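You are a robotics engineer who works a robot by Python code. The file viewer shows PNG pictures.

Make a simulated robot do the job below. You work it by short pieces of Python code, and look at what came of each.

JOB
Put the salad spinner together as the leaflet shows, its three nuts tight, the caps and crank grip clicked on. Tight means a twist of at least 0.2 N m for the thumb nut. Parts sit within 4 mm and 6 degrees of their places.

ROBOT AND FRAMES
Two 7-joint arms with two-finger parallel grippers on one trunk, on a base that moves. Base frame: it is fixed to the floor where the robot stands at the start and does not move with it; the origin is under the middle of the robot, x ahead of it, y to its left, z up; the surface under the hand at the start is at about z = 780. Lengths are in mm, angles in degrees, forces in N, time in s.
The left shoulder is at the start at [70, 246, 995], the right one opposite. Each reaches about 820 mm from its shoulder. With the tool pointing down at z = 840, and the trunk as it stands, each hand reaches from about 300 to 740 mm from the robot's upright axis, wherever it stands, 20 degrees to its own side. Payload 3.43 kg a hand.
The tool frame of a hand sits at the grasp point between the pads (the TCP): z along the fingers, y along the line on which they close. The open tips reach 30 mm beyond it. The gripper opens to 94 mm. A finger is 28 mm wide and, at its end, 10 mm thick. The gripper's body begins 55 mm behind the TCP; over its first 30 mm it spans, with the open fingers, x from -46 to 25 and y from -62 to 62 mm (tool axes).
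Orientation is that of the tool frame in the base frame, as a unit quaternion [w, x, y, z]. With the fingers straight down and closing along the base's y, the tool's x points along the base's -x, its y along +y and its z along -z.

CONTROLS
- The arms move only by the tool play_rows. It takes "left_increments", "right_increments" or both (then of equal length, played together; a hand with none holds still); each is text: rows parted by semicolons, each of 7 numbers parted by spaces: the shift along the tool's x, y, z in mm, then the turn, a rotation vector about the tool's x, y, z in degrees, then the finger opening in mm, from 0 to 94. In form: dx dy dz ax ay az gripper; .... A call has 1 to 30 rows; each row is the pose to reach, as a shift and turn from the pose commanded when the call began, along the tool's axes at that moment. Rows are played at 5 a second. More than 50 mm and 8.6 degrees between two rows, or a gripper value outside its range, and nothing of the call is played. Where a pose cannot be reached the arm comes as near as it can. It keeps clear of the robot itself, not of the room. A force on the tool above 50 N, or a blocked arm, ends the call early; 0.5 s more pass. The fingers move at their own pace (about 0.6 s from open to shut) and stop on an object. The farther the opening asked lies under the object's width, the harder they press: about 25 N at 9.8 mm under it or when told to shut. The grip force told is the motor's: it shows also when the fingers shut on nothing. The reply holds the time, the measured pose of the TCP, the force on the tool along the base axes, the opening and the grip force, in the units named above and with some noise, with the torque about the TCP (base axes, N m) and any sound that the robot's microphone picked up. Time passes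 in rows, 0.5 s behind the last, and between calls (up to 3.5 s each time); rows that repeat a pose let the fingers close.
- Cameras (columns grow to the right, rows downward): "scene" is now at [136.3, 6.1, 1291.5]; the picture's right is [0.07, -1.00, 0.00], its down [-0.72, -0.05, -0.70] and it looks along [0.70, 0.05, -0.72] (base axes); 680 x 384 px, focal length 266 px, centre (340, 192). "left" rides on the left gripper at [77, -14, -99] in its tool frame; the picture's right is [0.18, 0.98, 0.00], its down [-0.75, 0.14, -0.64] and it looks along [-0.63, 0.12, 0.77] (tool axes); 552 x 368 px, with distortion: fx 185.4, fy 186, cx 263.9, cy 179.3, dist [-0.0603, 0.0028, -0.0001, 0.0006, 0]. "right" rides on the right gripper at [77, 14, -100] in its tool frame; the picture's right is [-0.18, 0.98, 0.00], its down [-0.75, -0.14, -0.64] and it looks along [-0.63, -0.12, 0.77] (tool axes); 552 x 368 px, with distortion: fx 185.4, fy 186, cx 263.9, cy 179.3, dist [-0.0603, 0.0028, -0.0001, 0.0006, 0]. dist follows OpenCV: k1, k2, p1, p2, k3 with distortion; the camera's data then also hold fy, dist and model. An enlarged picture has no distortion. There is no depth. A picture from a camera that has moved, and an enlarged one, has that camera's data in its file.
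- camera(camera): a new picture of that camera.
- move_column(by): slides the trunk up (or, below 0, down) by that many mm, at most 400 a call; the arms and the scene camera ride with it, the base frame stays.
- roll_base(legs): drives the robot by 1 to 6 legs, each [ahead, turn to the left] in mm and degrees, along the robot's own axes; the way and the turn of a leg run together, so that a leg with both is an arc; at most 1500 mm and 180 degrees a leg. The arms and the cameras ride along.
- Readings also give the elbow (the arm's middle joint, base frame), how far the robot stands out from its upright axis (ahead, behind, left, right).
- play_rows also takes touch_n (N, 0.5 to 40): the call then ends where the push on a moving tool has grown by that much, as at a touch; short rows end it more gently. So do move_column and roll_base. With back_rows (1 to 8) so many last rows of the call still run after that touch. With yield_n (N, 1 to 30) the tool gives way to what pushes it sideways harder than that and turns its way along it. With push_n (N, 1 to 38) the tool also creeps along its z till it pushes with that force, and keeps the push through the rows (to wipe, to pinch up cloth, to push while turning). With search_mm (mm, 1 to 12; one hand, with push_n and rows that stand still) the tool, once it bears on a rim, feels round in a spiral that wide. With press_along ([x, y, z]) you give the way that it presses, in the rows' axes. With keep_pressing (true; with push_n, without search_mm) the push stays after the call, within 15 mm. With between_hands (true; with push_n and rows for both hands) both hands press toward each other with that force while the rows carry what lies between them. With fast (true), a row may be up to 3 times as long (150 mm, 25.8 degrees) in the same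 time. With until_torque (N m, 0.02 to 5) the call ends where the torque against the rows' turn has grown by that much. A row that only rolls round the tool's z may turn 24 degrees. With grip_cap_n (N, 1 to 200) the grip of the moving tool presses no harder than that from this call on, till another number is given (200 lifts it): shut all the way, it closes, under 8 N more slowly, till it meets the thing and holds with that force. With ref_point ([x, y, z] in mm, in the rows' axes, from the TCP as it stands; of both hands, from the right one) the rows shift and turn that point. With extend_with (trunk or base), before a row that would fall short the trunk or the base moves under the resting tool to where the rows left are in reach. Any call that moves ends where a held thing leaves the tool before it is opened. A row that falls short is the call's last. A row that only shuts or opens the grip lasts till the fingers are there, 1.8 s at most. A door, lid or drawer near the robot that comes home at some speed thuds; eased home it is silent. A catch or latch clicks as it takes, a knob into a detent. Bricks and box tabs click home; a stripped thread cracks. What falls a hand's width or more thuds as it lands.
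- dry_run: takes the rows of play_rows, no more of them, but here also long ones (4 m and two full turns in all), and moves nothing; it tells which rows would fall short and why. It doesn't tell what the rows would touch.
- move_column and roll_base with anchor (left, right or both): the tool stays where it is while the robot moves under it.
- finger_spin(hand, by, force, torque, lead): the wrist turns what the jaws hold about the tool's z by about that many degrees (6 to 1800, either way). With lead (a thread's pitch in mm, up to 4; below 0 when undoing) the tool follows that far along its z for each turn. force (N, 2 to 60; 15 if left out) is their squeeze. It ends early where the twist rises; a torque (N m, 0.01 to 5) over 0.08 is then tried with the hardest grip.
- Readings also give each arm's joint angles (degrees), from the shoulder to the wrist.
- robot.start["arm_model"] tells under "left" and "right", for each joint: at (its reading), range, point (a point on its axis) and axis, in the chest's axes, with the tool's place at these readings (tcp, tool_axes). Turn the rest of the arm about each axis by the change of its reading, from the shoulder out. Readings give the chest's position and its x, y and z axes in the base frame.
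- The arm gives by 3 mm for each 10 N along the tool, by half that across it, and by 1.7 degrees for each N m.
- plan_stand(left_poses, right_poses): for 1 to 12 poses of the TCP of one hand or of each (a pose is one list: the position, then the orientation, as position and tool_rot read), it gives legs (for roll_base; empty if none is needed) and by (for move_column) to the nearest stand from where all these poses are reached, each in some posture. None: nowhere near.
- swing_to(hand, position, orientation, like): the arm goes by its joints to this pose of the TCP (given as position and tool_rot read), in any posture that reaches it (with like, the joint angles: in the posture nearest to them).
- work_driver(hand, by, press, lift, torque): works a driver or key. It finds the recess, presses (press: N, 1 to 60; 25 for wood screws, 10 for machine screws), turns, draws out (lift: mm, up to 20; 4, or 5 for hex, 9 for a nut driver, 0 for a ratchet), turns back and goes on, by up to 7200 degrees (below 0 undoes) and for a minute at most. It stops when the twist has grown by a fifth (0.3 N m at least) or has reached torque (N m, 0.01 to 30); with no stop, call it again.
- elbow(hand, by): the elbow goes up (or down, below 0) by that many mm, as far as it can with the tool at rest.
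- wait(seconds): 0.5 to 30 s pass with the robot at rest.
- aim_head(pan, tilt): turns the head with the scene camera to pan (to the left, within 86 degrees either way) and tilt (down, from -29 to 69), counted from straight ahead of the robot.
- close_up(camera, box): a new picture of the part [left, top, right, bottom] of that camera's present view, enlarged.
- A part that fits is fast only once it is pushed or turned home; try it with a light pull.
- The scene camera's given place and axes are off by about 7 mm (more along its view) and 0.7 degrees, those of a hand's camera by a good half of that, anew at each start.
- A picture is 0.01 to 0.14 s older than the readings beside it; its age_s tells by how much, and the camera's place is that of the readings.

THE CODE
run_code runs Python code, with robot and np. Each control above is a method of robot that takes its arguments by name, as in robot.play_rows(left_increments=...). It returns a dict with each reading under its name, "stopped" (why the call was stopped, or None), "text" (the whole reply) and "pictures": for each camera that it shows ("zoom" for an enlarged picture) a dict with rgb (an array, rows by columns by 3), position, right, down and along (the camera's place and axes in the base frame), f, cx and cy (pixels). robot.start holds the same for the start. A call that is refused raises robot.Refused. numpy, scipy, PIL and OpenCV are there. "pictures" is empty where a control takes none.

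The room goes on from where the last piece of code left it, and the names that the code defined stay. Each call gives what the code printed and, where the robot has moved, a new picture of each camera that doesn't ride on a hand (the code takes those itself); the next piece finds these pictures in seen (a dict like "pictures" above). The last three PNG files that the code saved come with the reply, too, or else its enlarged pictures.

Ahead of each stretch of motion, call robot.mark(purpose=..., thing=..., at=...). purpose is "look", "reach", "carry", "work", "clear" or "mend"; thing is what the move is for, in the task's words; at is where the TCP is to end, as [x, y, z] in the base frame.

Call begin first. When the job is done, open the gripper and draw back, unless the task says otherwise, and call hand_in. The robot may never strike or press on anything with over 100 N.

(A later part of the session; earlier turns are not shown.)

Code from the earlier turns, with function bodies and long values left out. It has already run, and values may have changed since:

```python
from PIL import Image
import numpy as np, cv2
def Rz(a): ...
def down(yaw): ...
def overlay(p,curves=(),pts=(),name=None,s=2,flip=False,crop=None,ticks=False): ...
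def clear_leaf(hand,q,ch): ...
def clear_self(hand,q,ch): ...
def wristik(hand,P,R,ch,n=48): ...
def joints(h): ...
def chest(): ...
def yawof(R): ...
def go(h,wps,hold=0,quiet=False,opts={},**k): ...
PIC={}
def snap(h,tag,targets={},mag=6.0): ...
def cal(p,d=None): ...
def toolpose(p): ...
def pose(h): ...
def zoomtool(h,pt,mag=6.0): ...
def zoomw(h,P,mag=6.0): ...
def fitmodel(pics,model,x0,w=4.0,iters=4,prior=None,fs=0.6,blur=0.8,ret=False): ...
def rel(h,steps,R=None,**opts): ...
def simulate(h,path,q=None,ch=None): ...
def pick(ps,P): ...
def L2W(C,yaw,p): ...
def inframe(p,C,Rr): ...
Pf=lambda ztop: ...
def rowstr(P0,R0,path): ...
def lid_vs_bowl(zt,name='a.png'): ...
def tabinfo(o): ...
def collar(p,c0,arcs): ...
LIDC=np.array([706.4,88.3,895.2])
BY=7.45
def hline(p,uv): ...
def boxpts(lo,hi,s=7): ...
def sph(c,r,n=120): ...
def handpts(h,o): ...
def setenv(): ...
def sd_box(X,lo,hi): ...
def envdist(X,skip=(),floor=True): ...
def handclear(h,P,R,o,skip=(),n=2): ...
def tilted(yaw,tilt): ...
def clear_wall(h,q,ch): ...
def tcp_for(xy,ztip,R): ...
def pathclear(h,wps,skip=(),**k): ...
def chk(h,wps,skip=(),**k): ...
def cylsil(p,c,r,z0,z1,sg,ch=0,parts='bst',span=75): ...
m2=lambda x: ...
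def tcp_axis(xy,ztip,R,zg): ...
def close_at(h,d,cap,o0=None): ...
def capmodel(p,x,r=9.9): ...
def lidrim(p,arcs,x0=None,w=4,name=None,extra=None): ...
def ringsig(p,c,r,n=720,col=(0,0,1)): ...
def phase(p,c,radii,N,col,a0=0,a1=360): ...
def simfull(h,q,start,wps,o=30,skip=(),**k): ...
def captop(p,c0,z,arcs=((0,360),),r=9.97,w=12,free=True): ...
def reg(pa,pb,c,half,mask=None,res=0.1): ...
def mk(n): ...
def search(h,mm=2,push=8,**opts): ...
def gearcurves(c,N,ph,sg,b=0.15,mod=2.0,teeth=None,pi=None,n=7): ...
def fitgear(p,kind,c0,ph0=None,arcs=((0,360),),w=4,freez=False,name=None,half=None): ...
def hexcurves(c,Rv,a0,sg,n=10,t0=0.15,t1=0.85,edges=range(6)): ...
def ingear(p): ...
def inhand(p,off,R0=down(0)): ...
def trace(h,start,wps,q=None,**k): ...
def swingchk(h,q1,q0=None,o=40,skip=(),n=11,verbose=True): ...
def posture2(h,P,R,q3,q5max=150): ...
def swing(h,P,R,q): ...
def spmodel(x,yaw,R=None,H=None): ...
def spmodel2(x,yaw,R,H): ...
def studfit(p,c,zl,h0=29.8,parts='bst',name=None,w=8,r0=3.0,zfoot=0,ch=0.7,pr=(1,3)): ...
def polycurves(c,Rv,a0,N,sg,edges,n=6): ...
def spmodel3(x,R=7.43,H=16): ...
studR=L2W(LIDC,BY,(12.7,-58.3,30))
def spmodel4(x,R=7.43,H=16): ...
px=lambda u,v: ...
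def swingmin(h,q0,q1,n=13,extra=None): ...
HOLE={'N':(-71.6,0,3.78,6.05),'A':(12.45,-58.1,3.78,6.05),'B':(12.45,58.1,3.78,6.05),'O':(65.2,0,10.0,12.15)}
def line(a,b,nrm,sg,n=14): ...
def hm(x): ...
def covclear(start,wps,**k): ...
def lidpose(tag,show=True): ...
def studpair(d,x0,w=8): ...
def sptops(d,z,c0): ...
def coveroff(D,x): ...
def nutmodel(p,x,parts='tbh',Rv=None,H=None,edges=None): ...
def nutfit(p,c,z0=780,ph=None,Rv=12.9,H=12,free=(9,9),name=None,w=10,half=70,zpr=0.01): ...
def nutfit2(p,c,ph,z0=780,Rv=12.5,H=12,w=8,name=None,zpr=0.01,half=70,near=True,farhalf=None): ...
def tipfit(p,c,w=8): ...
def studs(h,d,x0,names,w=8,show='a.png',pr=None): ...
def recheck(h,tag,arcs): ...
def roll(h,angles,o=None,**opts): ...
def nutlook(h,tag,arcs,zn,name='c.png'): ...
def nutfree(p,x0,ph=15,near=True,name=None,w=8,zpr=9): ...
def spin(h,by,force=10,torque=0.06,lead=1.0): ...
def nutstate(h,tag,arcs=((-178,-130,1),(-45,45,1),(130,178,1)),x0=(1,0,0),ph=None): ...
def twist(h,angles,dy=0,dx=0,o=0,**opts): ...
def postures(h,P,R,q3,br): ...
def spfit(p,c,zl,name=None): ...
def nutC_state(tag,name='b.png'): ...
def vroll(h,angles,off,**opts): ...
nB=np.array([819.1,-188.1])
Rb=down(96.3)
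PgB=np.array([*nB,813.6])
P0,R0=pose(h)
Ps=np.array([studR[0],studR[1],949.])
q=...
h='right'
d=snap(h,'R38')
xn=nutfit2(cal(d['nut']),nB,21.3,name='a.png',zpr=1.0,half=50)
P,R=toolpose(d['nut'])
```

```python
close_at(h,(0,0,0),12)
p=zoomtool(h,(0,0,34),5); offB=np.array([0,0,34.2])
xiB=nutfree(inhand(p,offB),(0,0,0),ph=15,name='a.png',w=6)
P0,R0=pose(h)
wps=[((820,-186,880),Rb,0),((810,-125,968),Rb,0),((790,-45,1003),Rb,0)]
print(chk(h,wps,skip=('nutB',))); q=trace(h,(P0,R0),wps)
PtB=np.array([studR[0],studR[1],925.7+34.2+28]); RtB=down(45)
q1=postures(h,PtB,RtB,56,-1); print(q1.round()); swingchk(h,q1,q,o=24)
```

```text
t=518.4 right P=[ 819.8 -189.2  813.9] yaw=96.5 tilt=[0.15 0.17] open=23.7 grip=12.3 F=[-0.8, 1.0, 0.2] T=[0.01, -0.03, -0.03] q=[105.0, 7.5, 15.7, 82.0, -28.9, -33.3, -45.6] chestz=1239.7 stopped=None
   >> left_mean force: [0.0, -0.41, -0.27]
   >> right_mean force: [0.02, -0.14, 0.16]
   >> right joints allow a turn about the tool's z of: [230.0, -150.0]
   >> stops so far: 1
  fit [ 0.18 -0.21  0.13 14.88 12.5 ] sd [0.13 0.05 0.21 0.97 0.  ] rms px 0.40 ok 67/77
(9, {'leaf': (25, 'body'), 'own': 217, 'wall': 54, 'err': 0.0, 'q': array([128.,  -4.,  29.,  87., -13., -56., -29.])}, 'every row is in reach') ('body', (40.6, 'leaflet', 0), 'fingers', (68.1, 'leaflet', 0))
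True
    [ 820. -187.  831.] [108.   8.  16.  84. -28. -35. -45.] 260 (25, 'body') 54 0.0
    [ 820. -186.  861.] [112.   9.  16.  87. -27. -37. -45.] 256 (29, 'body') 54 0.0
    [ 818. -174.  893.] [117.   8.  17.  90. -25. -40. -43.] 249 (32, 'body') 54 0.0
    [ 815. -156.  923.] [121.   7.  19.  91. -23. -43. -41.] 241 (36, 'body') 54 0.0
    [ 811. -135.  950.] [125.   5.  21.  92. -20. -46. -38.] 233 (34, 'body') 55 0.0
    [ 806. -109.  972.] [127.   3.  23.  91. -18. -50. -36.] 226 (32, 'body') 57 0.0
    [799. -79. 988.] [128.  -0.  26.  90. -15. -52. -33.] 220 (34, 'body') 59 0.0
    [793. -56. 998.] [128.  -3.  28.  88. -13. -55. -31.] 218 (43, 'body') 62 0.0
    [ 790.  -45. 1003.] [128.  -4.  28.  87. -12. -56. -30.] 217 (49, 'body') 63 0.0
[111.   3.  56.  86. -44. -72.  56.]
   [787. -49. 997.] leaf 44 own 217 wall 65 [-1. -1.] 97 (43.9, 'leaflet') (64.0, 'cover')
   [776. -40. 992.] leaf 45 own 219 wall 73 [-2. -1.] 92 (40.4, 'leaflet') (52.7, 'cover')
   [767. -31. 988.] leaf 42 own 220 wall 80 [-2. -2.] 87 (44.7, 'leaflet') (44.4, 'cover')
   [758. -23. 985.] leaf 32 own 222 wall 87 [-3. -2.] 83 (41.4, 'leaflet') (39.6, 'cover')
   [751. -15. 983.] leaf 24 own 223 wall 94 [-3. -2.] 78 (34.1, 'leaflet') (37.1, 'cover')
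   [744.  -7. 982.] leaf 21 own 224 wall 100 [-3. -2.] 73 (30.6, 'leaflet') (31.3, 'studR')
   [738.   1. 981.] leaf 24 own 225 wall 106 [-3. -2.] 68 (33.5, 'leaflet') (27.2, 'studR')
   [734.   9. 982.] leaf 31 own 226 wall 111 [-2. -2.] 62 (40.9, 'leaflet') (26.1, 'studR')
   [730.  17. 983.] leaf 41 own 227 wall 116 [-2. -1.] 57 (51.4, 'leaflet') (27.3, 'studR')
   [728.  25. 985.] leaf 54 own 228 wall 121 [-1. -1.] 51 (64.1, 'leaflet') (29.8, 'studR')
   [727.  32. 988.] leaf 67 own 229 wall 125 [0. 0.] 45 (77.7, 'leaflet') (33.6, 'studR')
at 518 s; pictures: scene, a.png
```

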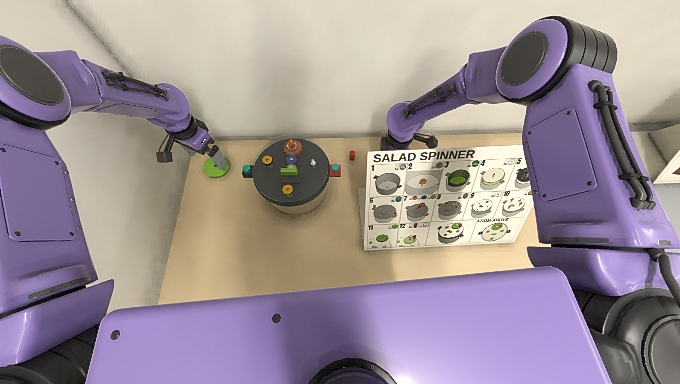

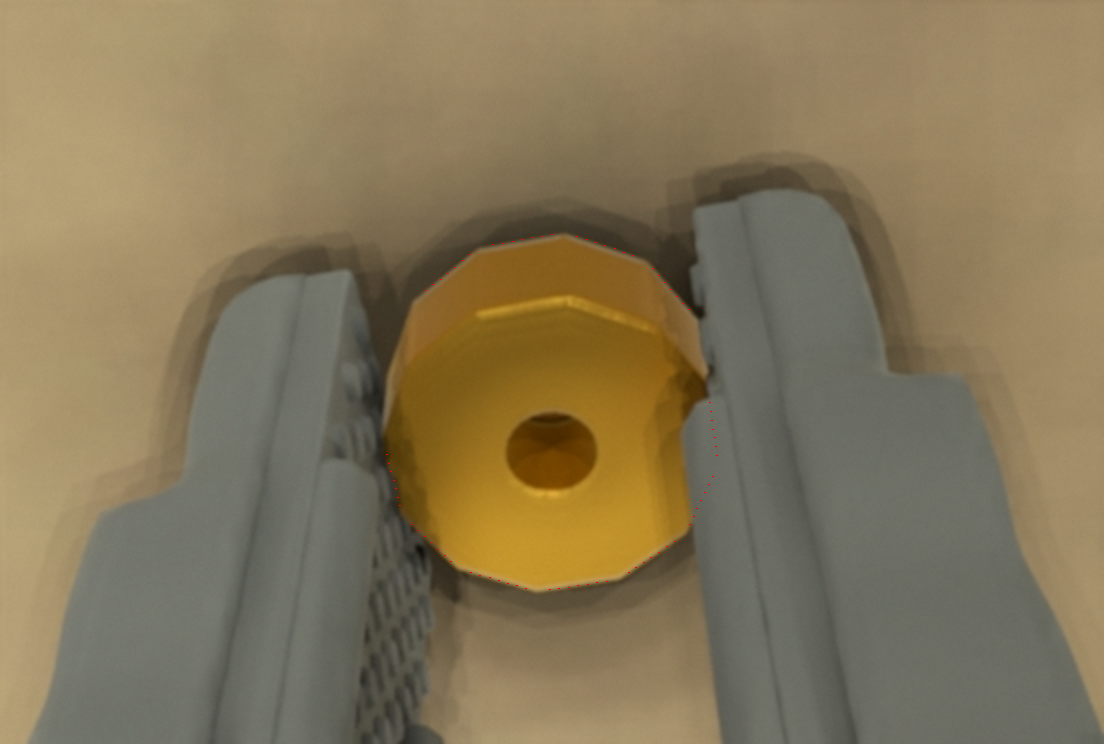

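```python
robot.mark(purpose='carry',thing='thumb nut',at=[726.5,32,953])
wps=[((820,-186,880),Rb,0),((810,-125,972),Rb,0),((786,-25,1018),Rb,0)]
assert chk(h,wps,skip=('nutB',))
go(h,wps)
PtB=np.array([studR[0],studR[1],992.])
q1=postures(h,PtB,RtB,56,-1); m=swingmin(h,joints(h),q1); print(m)
if m['leaf']>=28 and m['zmin']>980:
    swing(h,PtB,RtB,q1)
    d=snap(h,'R39'); d['nut']=zoomtool(h,(0,0,42),5)
    Image.fromarray(d['base']['rgb']).resize((1104,736),Image.LANCZOS).save('b.png')
    Image.fromarray(d['nut']['rgb']).resize((1104,736),Image.LANCZOS).save('c.png')
```

```text
(10, {'leaf': (25, 'body'), 'own': 214, 'wall': 54, 'err': 0.0, 'q': array([129.,  -5.,  30.,  85., -11., -59., -27.])}, 'every row is in reach') ('body', (40.6, 'leaflet', 0), 'fingers', (68.0, 'leaflet', 0))
t=520.7 right P=[ 787.9  -24.4 1016.3] yaw=95.9 tilt=[-0.16 -0.01] open=23.4 grip=12.5 F=[-0.4, -1.5, -0.5] T=[0.02, -0.01, 0.0] q=[129.2, -6.0, 29.9, 84.4, -9.4, -58.8, -27.8] chestz=1238.9 stopped=None
   >> right joints allow a turn about the tool's z of: [60.0, -180.0]
   >> stops so far: 1
   leaflet clearance (68, 'body')
{'leaf': 35, 'wall': 62, 'own': 214, 'tilt': 3, 'zmin': 990, 'ex': 999}
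t=522.8 right P=[727.   31.9 991.4] yaw=45.0 tilt=[ 0.15 -0.06] open=23.4 grip=12.3 F=[-0.4, 0.3, 0.2] T=[-0.04, 0.01, -0.01] q=[114.2, 0.9, 52.9, 86.2, -39.8, -69.2, 53.9] chestz=1238.1 stopped=None
   >> stops so far: 1
   wall 125 leaf (69, 'cam')
at 523 s; pictures: scene, b.png, c.png
```

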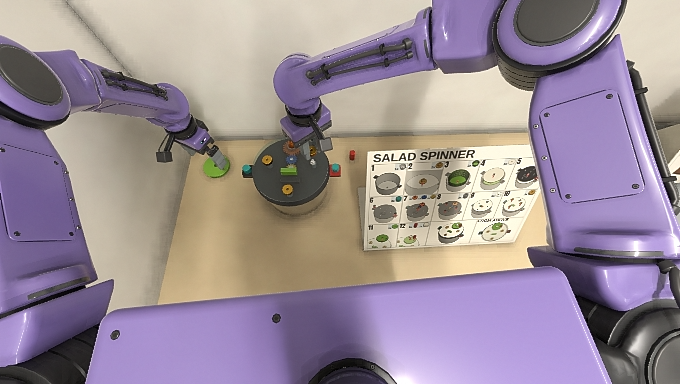

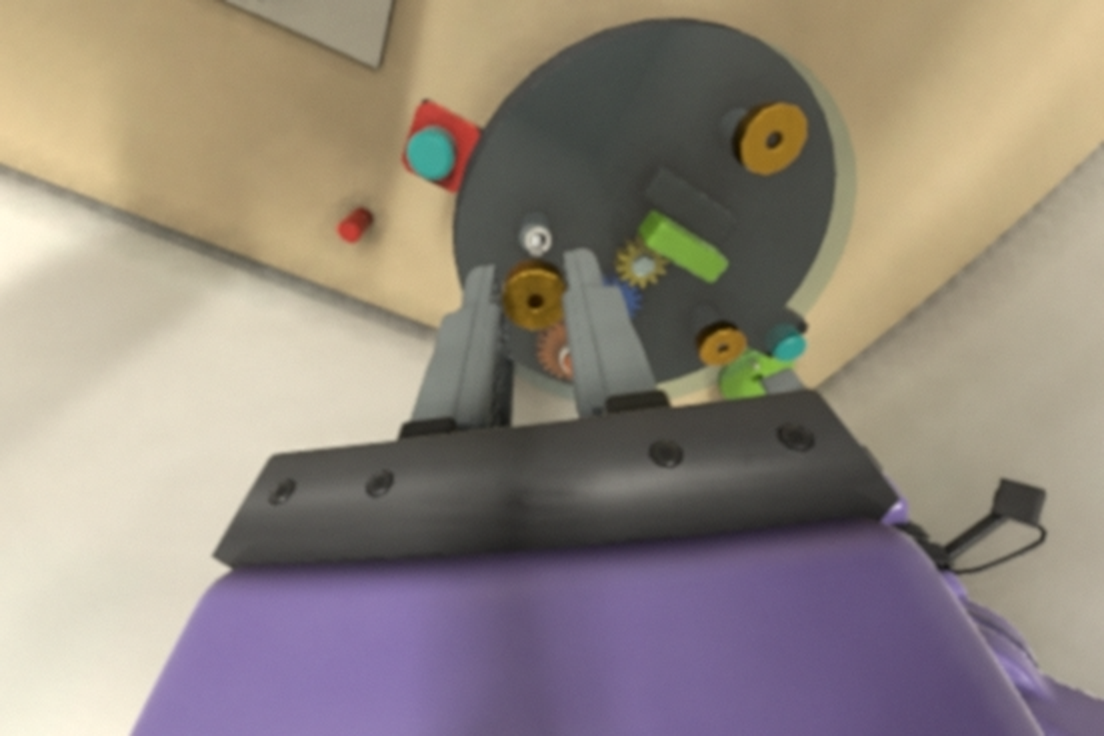

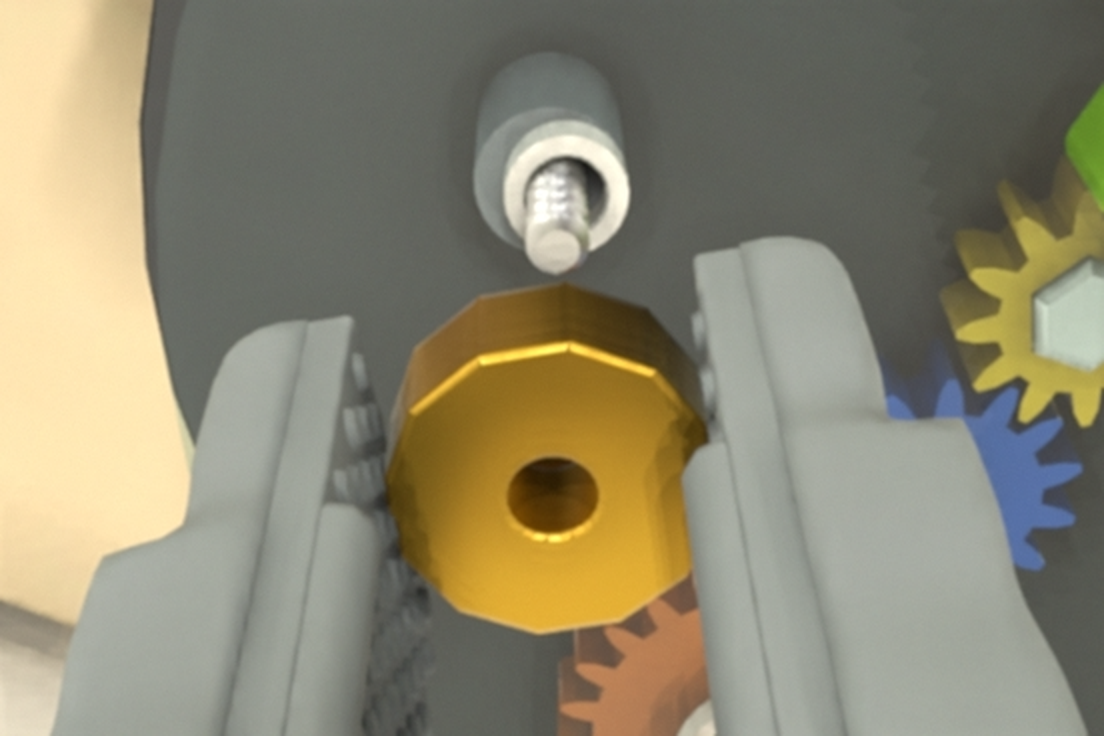

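```python
ARCR=[(-178,-112,1),(-68,-45,1),(120,178,1),(15,35,1)]
x=lidrim(cal(d['base']),ARCR,name='b.png')
d['sA']=zoomw(h,studR,6); P,R=toolpose(d['sA'])
zt=x[2]+31.5
s=studs(h,d,[*LIDC[:2],zt,BY],'A',pr=[99,99,0.001,0.001]); stR=np.array(s[:3])+Rz(BY)@np.array([*HOLE['A'][:2],0]); print('stud',stR,'from rim',L2W(x,BY,(*HOLE['A'][:2],31.5)))
xiB=nutfree(inhand(d['nut'],offB),(0,0,0),ph=15,name='c.png',w=6)
nb=P+R@(offB+down(0).T@xiB[:3]); print('stud-nut',stR-nb)
p=zoomw(h,stR-[0,0,20],6); zlR=x[2]; spR0=spfit(cal(p),stR,zlR)
```

```text
fit [705.98  89.43 894.45] sd [0.22 0.21 0.54] rms px 0.16 ok 71/83
  fit [704.88  89.14 925.95   7.45] sd [0.07 0.1  0.   0.  ] rms px 0.59 ok 20/24
stud [724.76  33.15 925.95] from rim [725.85  33.43 925.95]
  fit [ 0.93 -0.28 -0.8  15.08 12.5 ] sd [0.15 0.05 0.24 1.09 0.  ] rms px 0.52 ok 68/77
stud-nut [ -1.92  -0.43 -30.62]
  fit [724.9  32.9] sd [0.04 0.04] rms px 0.28 ok 67/67
at 523 s; pictures: b.png, a.png, c.png
```

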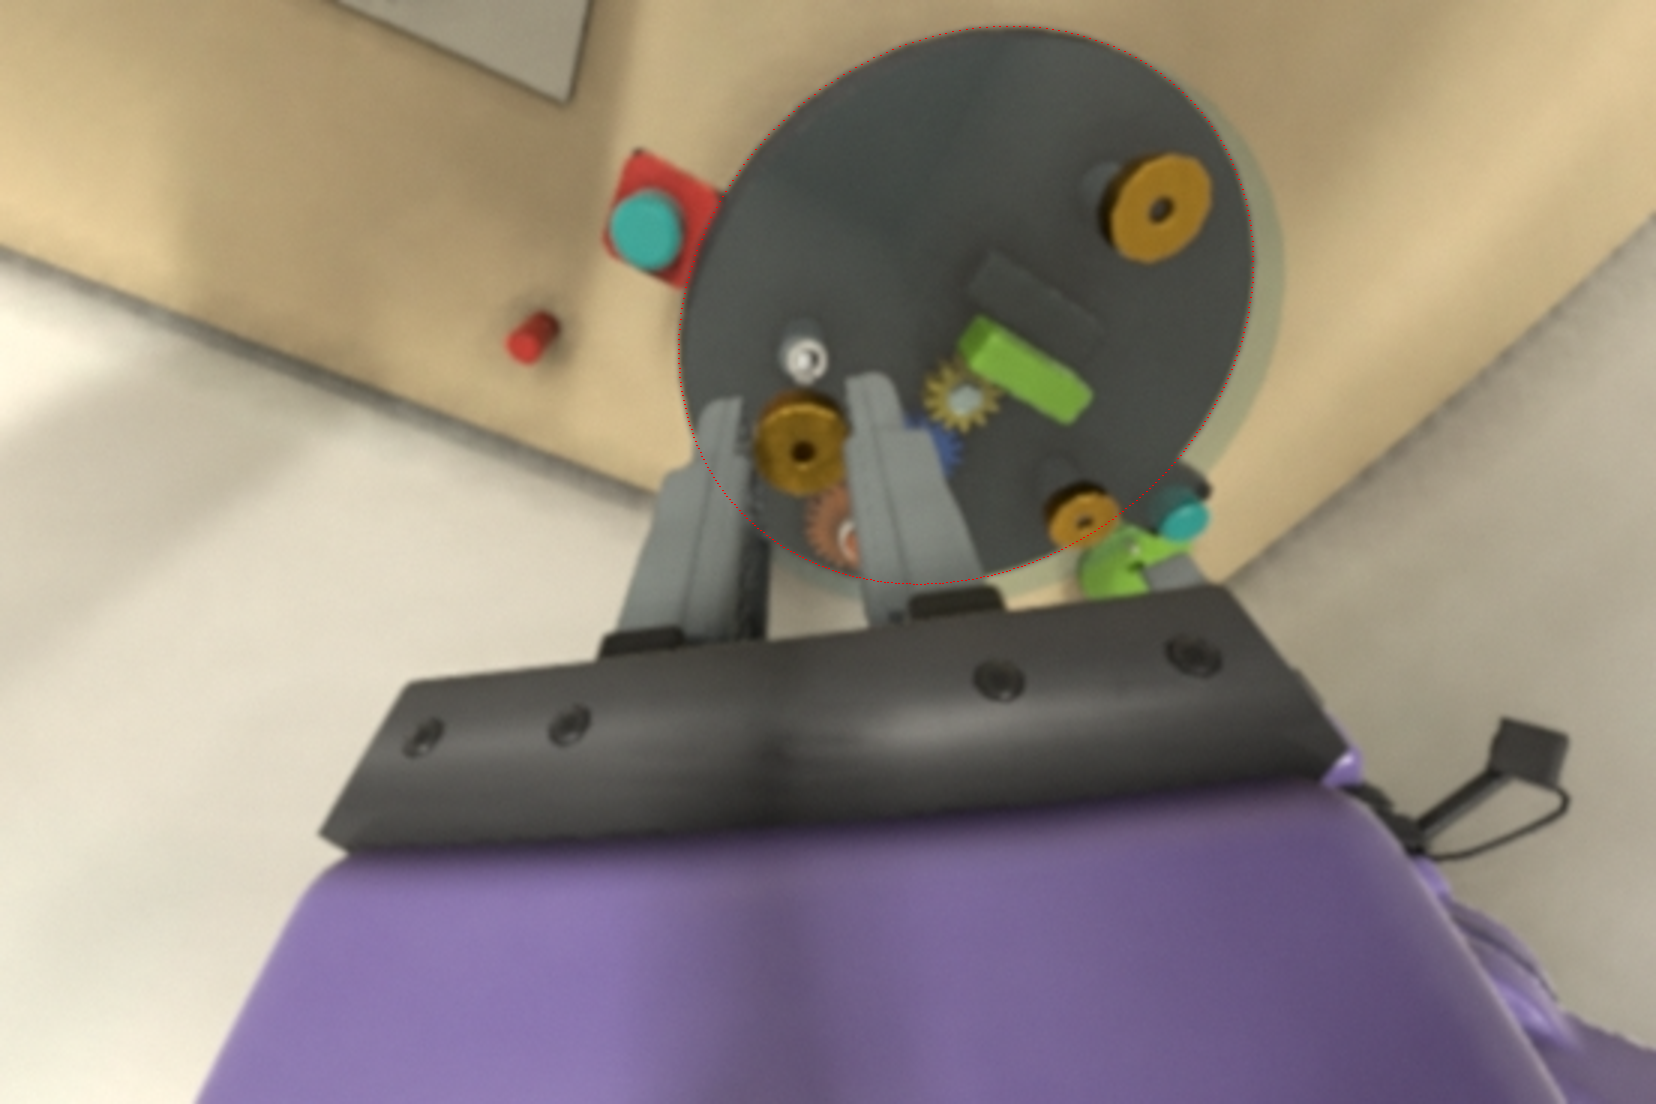

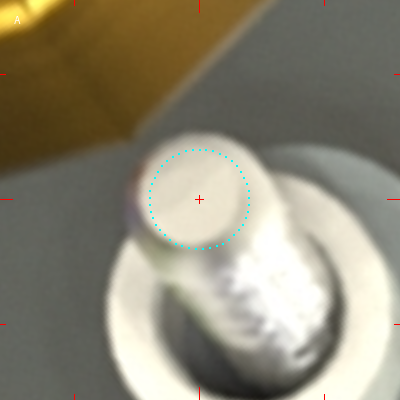

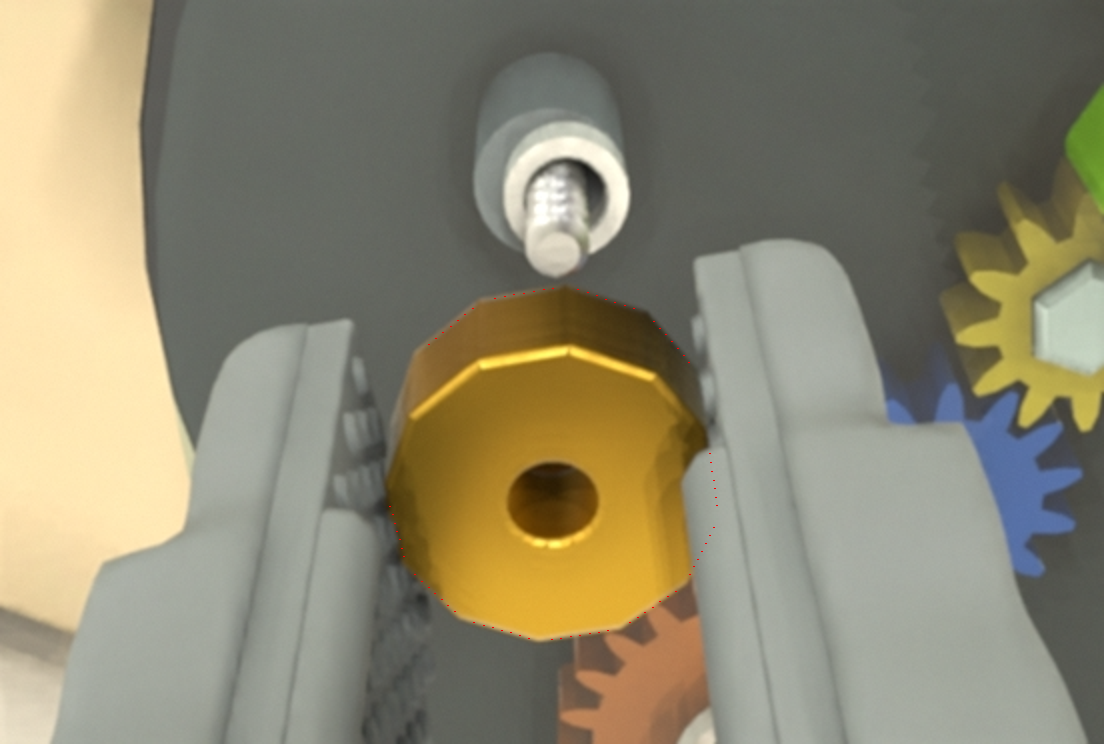

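```python
stR=np.array([725.05,33.45,925.95]); xiB=np.array([0.5,-0.25,-0.3,15,12.5])
def nutB_state(tag,name='b.png'):
    p=zoomw(h,stR-[0,0,10],5); PIC[tag]={'z':p}; sp=spfit(cal(p),spR0,zlR)
    P,R=toolpose(p); xi_=nutfree(inhand(p,offB),xiB[:3],ph=15,name=name,w=6,zpr=0.3)
    nb=P+R@(offB+down(0).T@xi_[:3]); print('stud-nut',stR+[*(sp-spR0),0]-nb,'spacer shift',sp-spR0); return stR+[*(sp-spR0),0]-nb
rel(h,[(-0.6,0.1,-8),(-1.3,0.2,-18),(-1.3,0.2,-25),(-1.3,0.2,-28)])
e=nutB_state('R40')
```

```text
t=524.2 right P=[725.3  31.9 964.3] yaw=45.0 tilt=[ 0.09 -0.21] open=23.4 grip=12.6 F=[-0.1, -0.2, -1.0] T=[0.01, -0.01, -0.01] q=[111.9, -0.7, 50.9, 85.3, -41.9, -65.9, 53.3] chestz=1238.1 stopped=None
   >> right joints allow a turn about the tool's z of: [130.0, -250.0]
   >> stops so far: 1
Traceback (most recent call last):
  File "code266", line 3, in nutB_state
    p=zoomw(h,stR-[0,0,10],5); PIC[tag]={'z':p}; sp=spfit(cal(p),spR0,zlR)
                                                    ~~~~~^^^^^^^^^^^^^^^^^
  File "code246", line 4, in spfit
    x=fitmodel(p,m,c[:2],w=12,iters=6)
  File "code44", line 24, in fitmodel
    s=least_squares(f,x,loss='soft_l1',f_scale=fs); x=s.x
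  File "code44", line 21, in f
    m=model(x); r=[wt*((proj(pics[pi],m[ci][0])-q)*n).sum(1) for ci,pi,q,n,wt in M]
                        ~~~~~~~~~~~~~~~~~~~~~~~^~
ValueError: operands could not be broadcast together with shapes (38,2) (39,2)
at 524 s; pictures: scene, 1538_zoom.png
```

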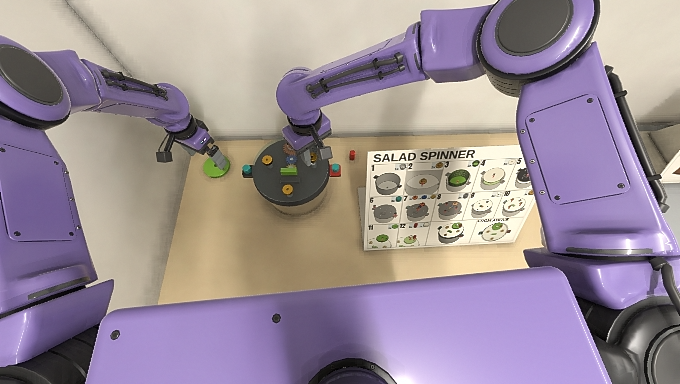

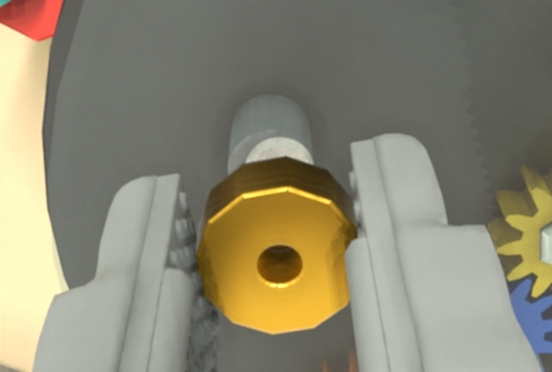

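```python
def spfit(p,c,zl,name=None):
    m=lambda x:cylsil(p,x,7.5,zl+0.5,zl+9,0,parts='bs',span=77)
    x=fitmodel(p,m,c[:2],w=12,iters=6)
    if name: overlay(p,[np.concatenate([v[0] for v in m(x)])],name=name,s=2)
    return x
e=nutB_state('R40')
x=lidrim(cal(snap(h,'R41')['base']),ARCR)
```

```text
fit [724.73  32.13] sd [0.04 0.04] rms px 0.26 ok 66/66
  fit [ 0.56 -0.28 -0.3  14.96 12.5 ] sd [0.18 0.05 0.3  0.92 0.04] rms px 0.36 ok 72/77
stud-nut [ 0.43 -0.74 -4.76] spacer shift [-0.17 -0.77]
  fit [705.58  88.56 894.99] sd [0.2  0.19 0.44] rms px 0.18 ok 73/83
at 524 s; pictures: b.png
```

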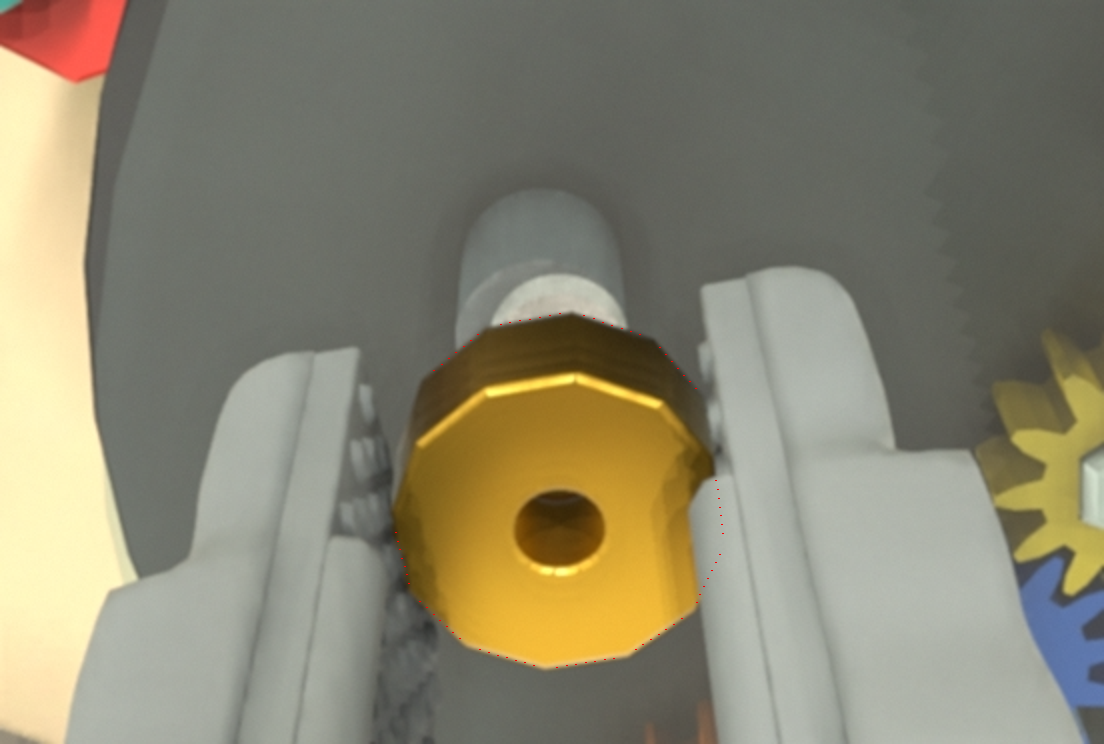

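```python
r=rel(h,[(0.3,-0.8,-z) for z in (1.2,2.8,4.4,6,7.5,9,10.5,12,13.5)],touch_n=2.5)
e=nutB_state('R42')
```

```text
t=525.8 right P=[725.2  31.8 960.2] yaw=45.0 tilt=[ 0.15 -0.06] open=23.4 grip=12.4 F=[-0.3, 0.6, -0.7] T=[-0.02, 0.02, -0.01] q=[111.5, -0.8, 50.4, 85.1, -42.1, -65.3, 52.9] chestz=1238.1 stopped=stopped in row 6 (right hand): the force on the tool changed by as much as was asked; the commanded pose now lies on the row's line, as far along as the tool got
   >> right joints allow a turn about the tool's z of: [120.0, -250.0]
   >> stops so far: 1
   >> stopped in row 6 (right hand): the force on the tool changed by as much as was asked; the commanded pose now lies on the row's line, as far along as the tool got
  fit [725.81  32.02] sd [0.04 0.04] rms px 0.34 ok 66/66
  fit [ 0.57 -0.28 -0.31 14.64 12.5 ] sd [0.18 0.05 0.3  0.92 0.04] rms px 0.33 ok 70/77
stud-nut [-0.53  0.35  0.09] spacer shift [ 0.91 -0.88]
at 526 s; pictures: scene, b.png
```

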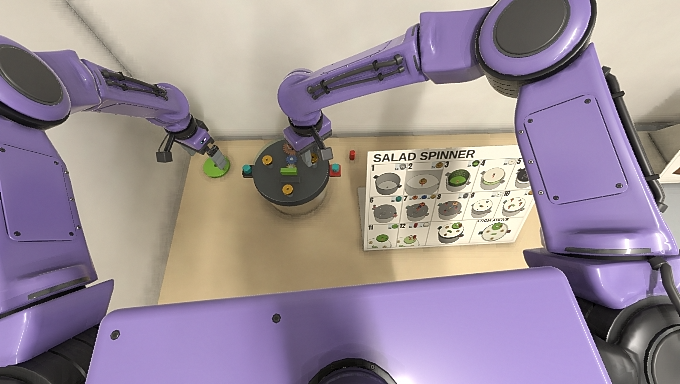

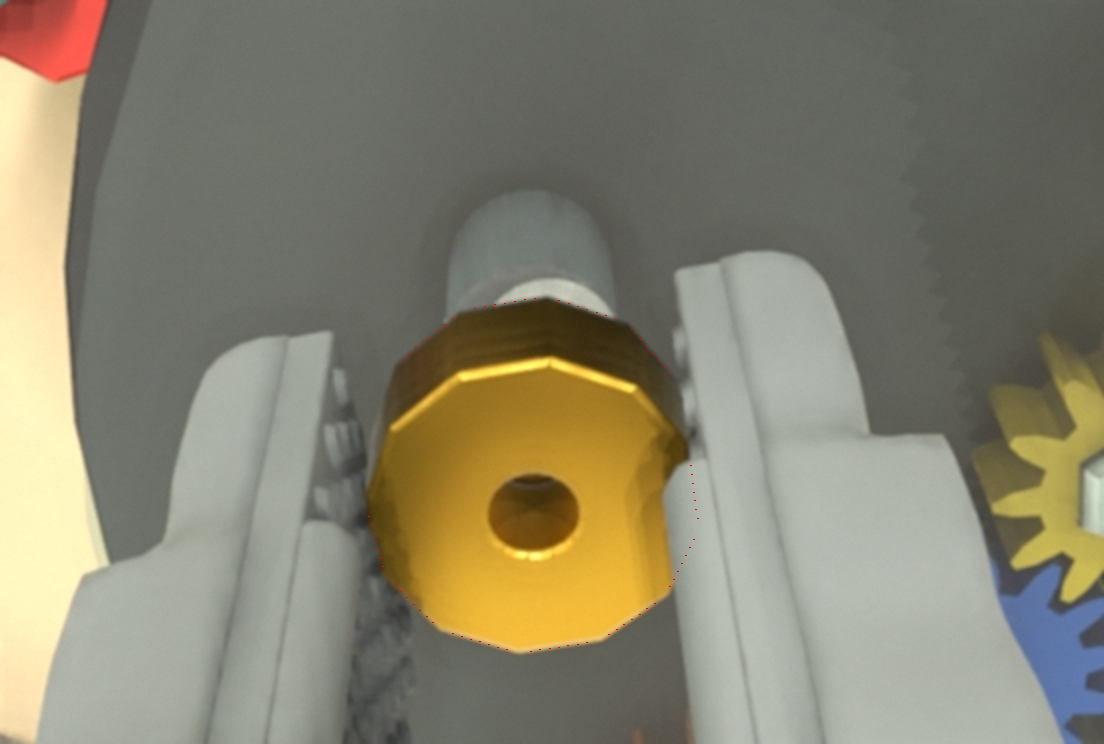

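```python
robot.mark(purpose='work',thing='thumb nut (screw down)',at=[725.2,31.8,950])
r=roll(h,[0,0,5,14,25,37,49,61,72,82,88,90],push_n=4,yield_n=1.5,until_torque=0.1)
print('leaf',clear_leaf(h,joints(h),chest()))
e=nutB_state('R43')
x=lidrim(cal(snap(h,'R44')['base']),[(-178,-112,1),(112,178,1),(-45,70,1)],name='a.png')
```

```text
t=528.6 right P=[726.   30.9 954. ] yaw=-45.0 tilt=[ 0.06 -0.15] open=23.4 grip=12.3 F=[0.0, -3.3, 3.1] T=[-0.01, -0.03, 0.05] q=[124.0, -16.3, 32.3, 84.6, -14.1, -50.2, 121.8] chestz=1238.1 stopped=None
   >> right joints allow a turn about the tool's z of: [20.0, -330.0]
   >> stops so far: 1
leaf (62, 'body')
  fit [724.88  31.54] sd [0.06 0.08] rms px 0.51 ok 46/66
  fit [ 0.59 -0.29 -0.32 14.64 12.49] sd [0.18 0.05 0.3  0.94 0.04] rms px 0.42 ok 72/77
stud-nut [-0.55  0.56  6.23] spacer shift [-0.02 -1.36]
  fit [705.34  89.06 894.57] sd [0.25 0.3  0.22] rms px 0.16 ok 70/123
at 529 s; pictures: scene, b.png, a.png
```

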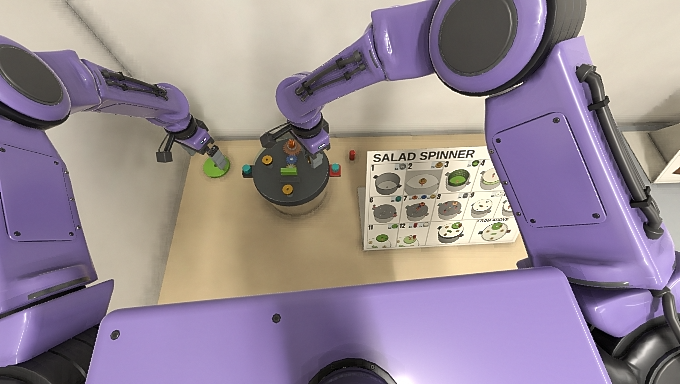

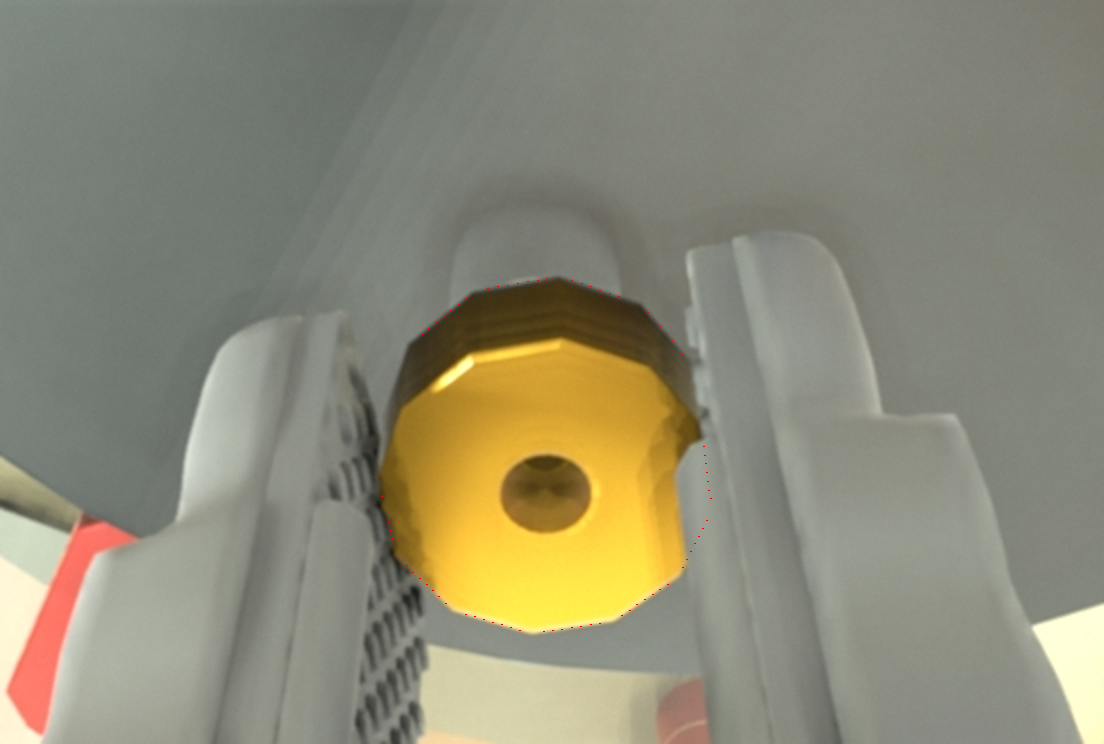

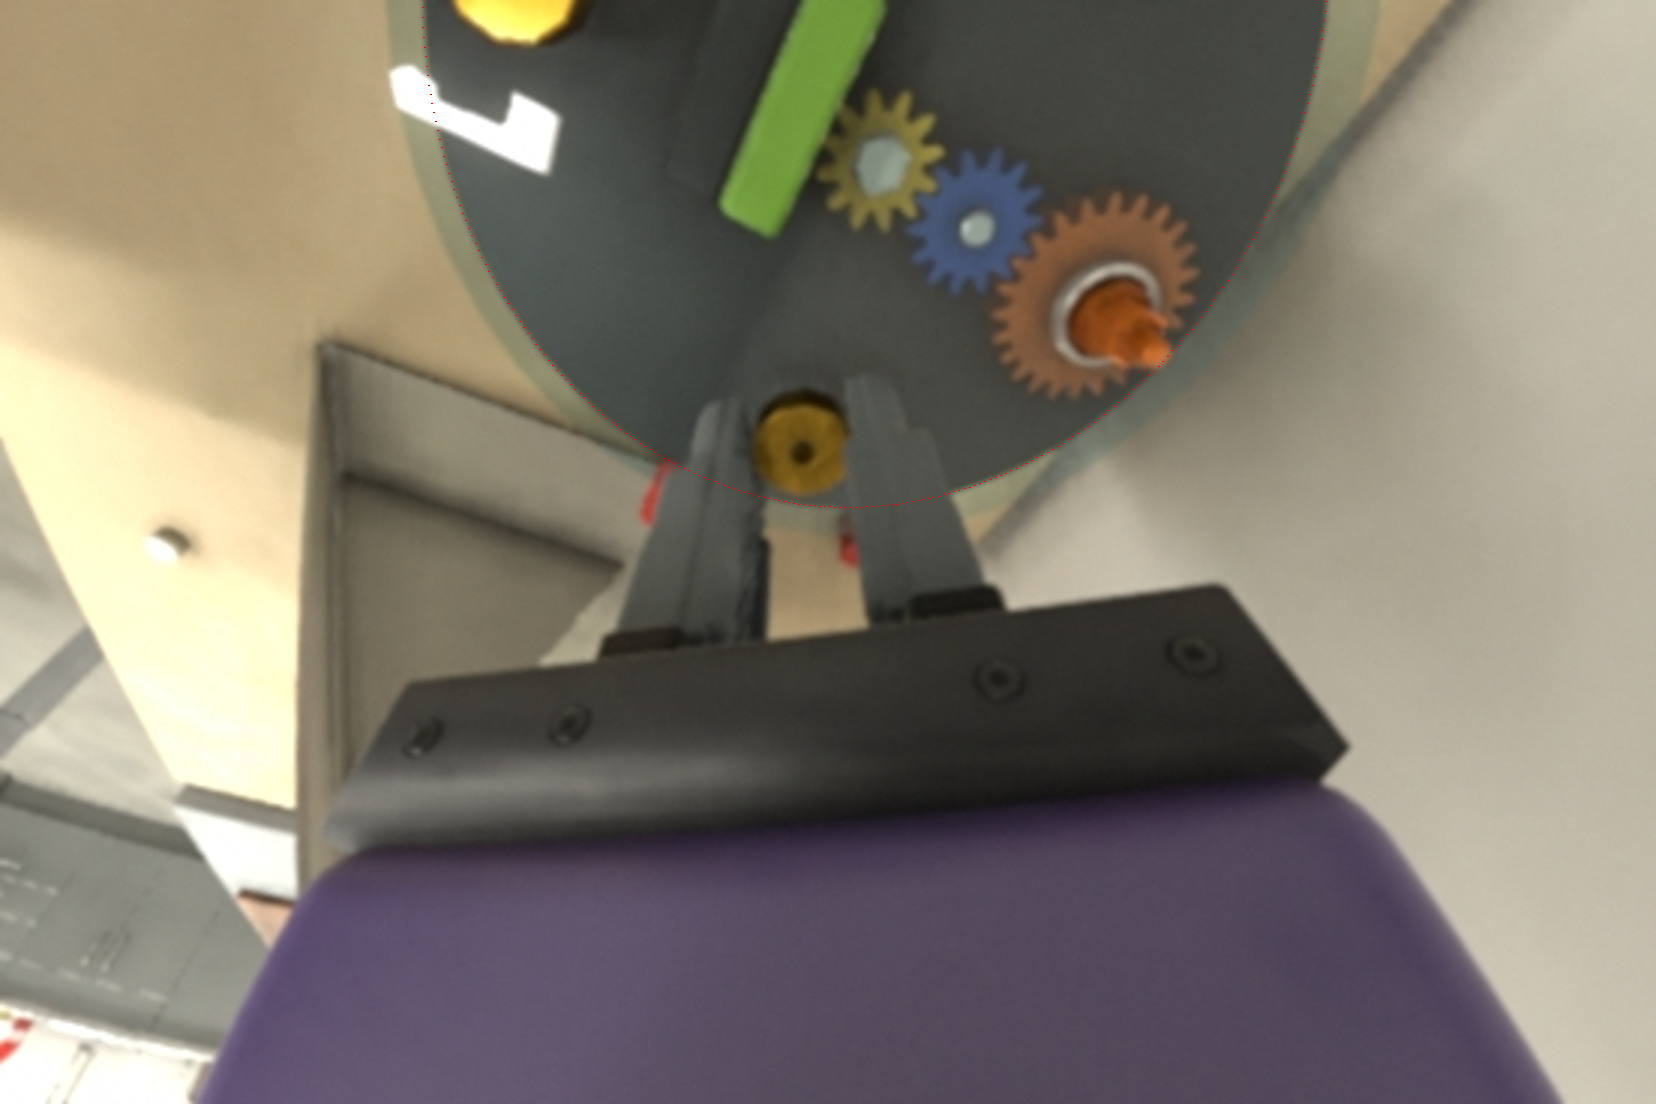

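```python
P,R=pose(h); q=joints(h); P=P-[0,0,4]
for yaw in range(-45,290,20):
    s=simulate(h,[(P,down(yaw),0)],q=q); q=s['q']; print('  ',yaw,s,handclear(h,P,down(yaw),38,('studR','spR','cover','nutB'),n=1))
```

```text
-45 {'leaf': (63, 'body'), 'own': 201, 'wall': 120, 'err': 0.0, 'q': array([123., -16.,  32.,  84., -14., -50., 122.])} ([(69.5, 'leaflet')], [(18.8, 'blue')])
   -25 {'leaf': (58, 'body'), 'own': 208, 'wall': 127, 'err': 0.0, 'q': array([121., -13.,  35.,  84., -21., -52., 107.])} ([(69.8, 'orPin')], [(17.8, 'capR')])
   -5 {'leaf': (60, 'body'), 'own': 214, 'wall': 129, 'err': 0.0, 'q': array([119., -10.,  39.,  84., -27., -55.,  91.])} ([(68.4, 'orPin')], [(18.0, 'ch0')])
   15 {'leaf': (67, 'body'), 'own': 219, 'wall': 129, 'err': 0.0, 'q': array([116.,  -7.,  42.,  84., -33., -58.,  75.])} ([(71.9, 'leaflet')], [(11.9, 'ch0')])
   35 {'leaf': (70, 'cam'), 'own': 224, 'wall': 129, 'err': 0.0, 'q': array([113.,  -4.,  46.,  84., -38., -61.,  59.])} ([(72.9, 'ch0')], [(14.4, 'ch0')])
   55 {'leaf': (43, 'cam'), 'own': 229, 'wall': 122, 'err': 0.0, 'q': array([110.,  -1.,  50.,  84., -43., -64.,  43.])} ([(51.5, 'leaflet')], [(13.6, 'ch0')])
   75 {'leaf': (23, 'cam'), 'own': 232, 'wall': 117, 'err': 0.0, 'q': array([107.,   1.,  54.,  84., -47., -68.,  26.])} ([(29.3, 'leaflet')], [(12.6, 'ch0')])
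   95 {'leaf': (19, 'cam'), 'own': 235, 'wall': 116, 'err': 0.0, 'q': array([104.,   3.,  58.,  84., -51., -72.,   8.])} ([(24.7, 'leaflet')], [(20.3, 'ch0')])
   115 {'leaf': (37, 'cam'), 'own': 237, 'wall': 119, 'err': 0.0, 'q': array([101.,   5.,  61.,  84., -54., -76.,  -9.])} ([(44.3, 'leaflet')], [(24.3, 'orange')])
   135 {'leaf': (65, 'cam'), 'own': 238, 'wall': 119, 'err': 0.0, 'q': array([ 98.,   6.,  65.,  84., -56., -79., -27.])} ([(69.9, 'orPin')], [(18.8, 'blue')])
   155 {'leaf': (61, 'body'), 'own': 238, 'wall': 96, 'err': 0.0, 'q': array([ 95.,   8.,  68.,  84., -59., -83., -46.])} ([(69.8, 'orPin')], [(17.8, 'capR')])
   175 {'leaf': (58, 'body'), 'own': 238, 'wall': 80, 'err': 0.0, 'q': array([ 92.,   9.,  71.,  84., -61., -86., -64.])} ([(68.2, 'orPin')], [(18.0, 'ch0')])
   195 {'leaf': (61, 'body'), 'own': 238, 'wall': 74, 'err': 0.0, 'q': array([ 90.,  10.,  75.,  84., -63., -89., -83.])} ([(69.1, 'leaflet')], [(11.9, 'ch0')])
   215 {'leaf': (68, 'body'), 'own': 238, 'wall': 77, 'err': 0.0, 'q': array([  87.,   10.,   78.,   84.,  -64.,  -92., -102.])} ([(72.9, 'ch0')], [(14.4, 'ch0')])
   235 {'leaf': (71, 'fore'), 'own': 237, 'wall': 90, 'err': 0.0, 'q': array([  85.,   11.,   81.,   84.,  -66.,  -95., -121.])} ([(72.9, 'ch0')], [(13.6, 'ch0')])
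   255 {'leaf': (67, 'fore'), 'own': 236, 'wall': 111, 'err': 0.0, 'q': array([  82.,   11.,   83.,   84.,  -67.,  -97., -140.])} ([(72.9, 'ch0')], [(12.6, 'ch0')])
   275 {'leaf': (63, 'fore'), 'own': 234, 'wall': 116, 'err': 0.0, 'q': array([  80.,   11.,   86.,   84.,  -68., -100., -159.])} ([(72.4, 'orPin')], [(20.3, 'ch0')])
at 529 s; pictures: none, as the robot has not moved
```

```python
r=spin(h,1600)
def nutstate2(h,tag,x0=(0.5,0,0),name='a.png',arcs=((-178,-112,1),(112,178,1),(-68,68,1))):
    d=snap(h,tag); x=lidrim(cal(d['base']),arcs); d['nut']=zoomtool(h,(0,0,30),5); gi=inhand(d['nut'],(0,0,33.6))
    x1=nutfit(gi,x0[:2],z0=x0[2],Rv=12.5,H=12,free=(0.01,0.01))
    xn=nutfree(gi,(x1[0],x1[1],x0[2]),ph=x1[3],name=name,w=5)
    P,R=pose(h); nb=P+R@(np.array([0,0,33.6])+down(0).T@xn[:3]); print('tcp in lid',Rz(BY).T@(P-x),'nut bottom in lid',Rz(BY).T@(nb-x),'yaw',yawof(R),'lid',x); return d,x,xn
d,x,xn=nutstate2(h,'R45')
Image.fromarray(d['base']['rgb']).resize((1104,736),Image.LANCZOS).save('b.png')
```

```text
t=587.8 right P=[724.9  31.2 950. ] yaw=-179.9 tilt=[ 0.57 -0.57] open=37.5 grip=0.0 F=[1.2, 0.1, -0.8] T=[0.0, 0.0, -0.01] q=[81.0, 10.9, 84.7, 84.4, -68.2, -99.7, -63.2] chestz=1238.4 stopped=None
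   >> left_mean force: [-0.02, 0.01, 0.43]
   >> right_mean force: [-0.14, 0.02, 0.33]
   >> stops so far: 1
   >> fingers rolled: 675.0
   >> strokes: 5
   wall 79 leaf (58, 'body')
  fit [707.31  87.89 894.29] sd [0.11 0.24 0.32] rms px 0.22 ok 105/134
  fit [ 2.65 -0.39  0.   15.12 12.51 12.  ] sd [0.03 0.05 0.01 1.06 0.02 0.01] rms px 0.43 ok 63/70
  fit [ 2.46 -0.32  0.33 15.32 12.5 ] sd [0.14 0.04 0.21 0.96 0.  ] rms px 0.36 ok 70/77
tcp in lid [ 11.64 -58.42  56.52] nut bottom in lid [  9.53 -58.24  23.23] yaw -179.84762286478784 lid [707.31  87.89 894.29]
at 588 s; pictures: scene, a.png, b.png
```

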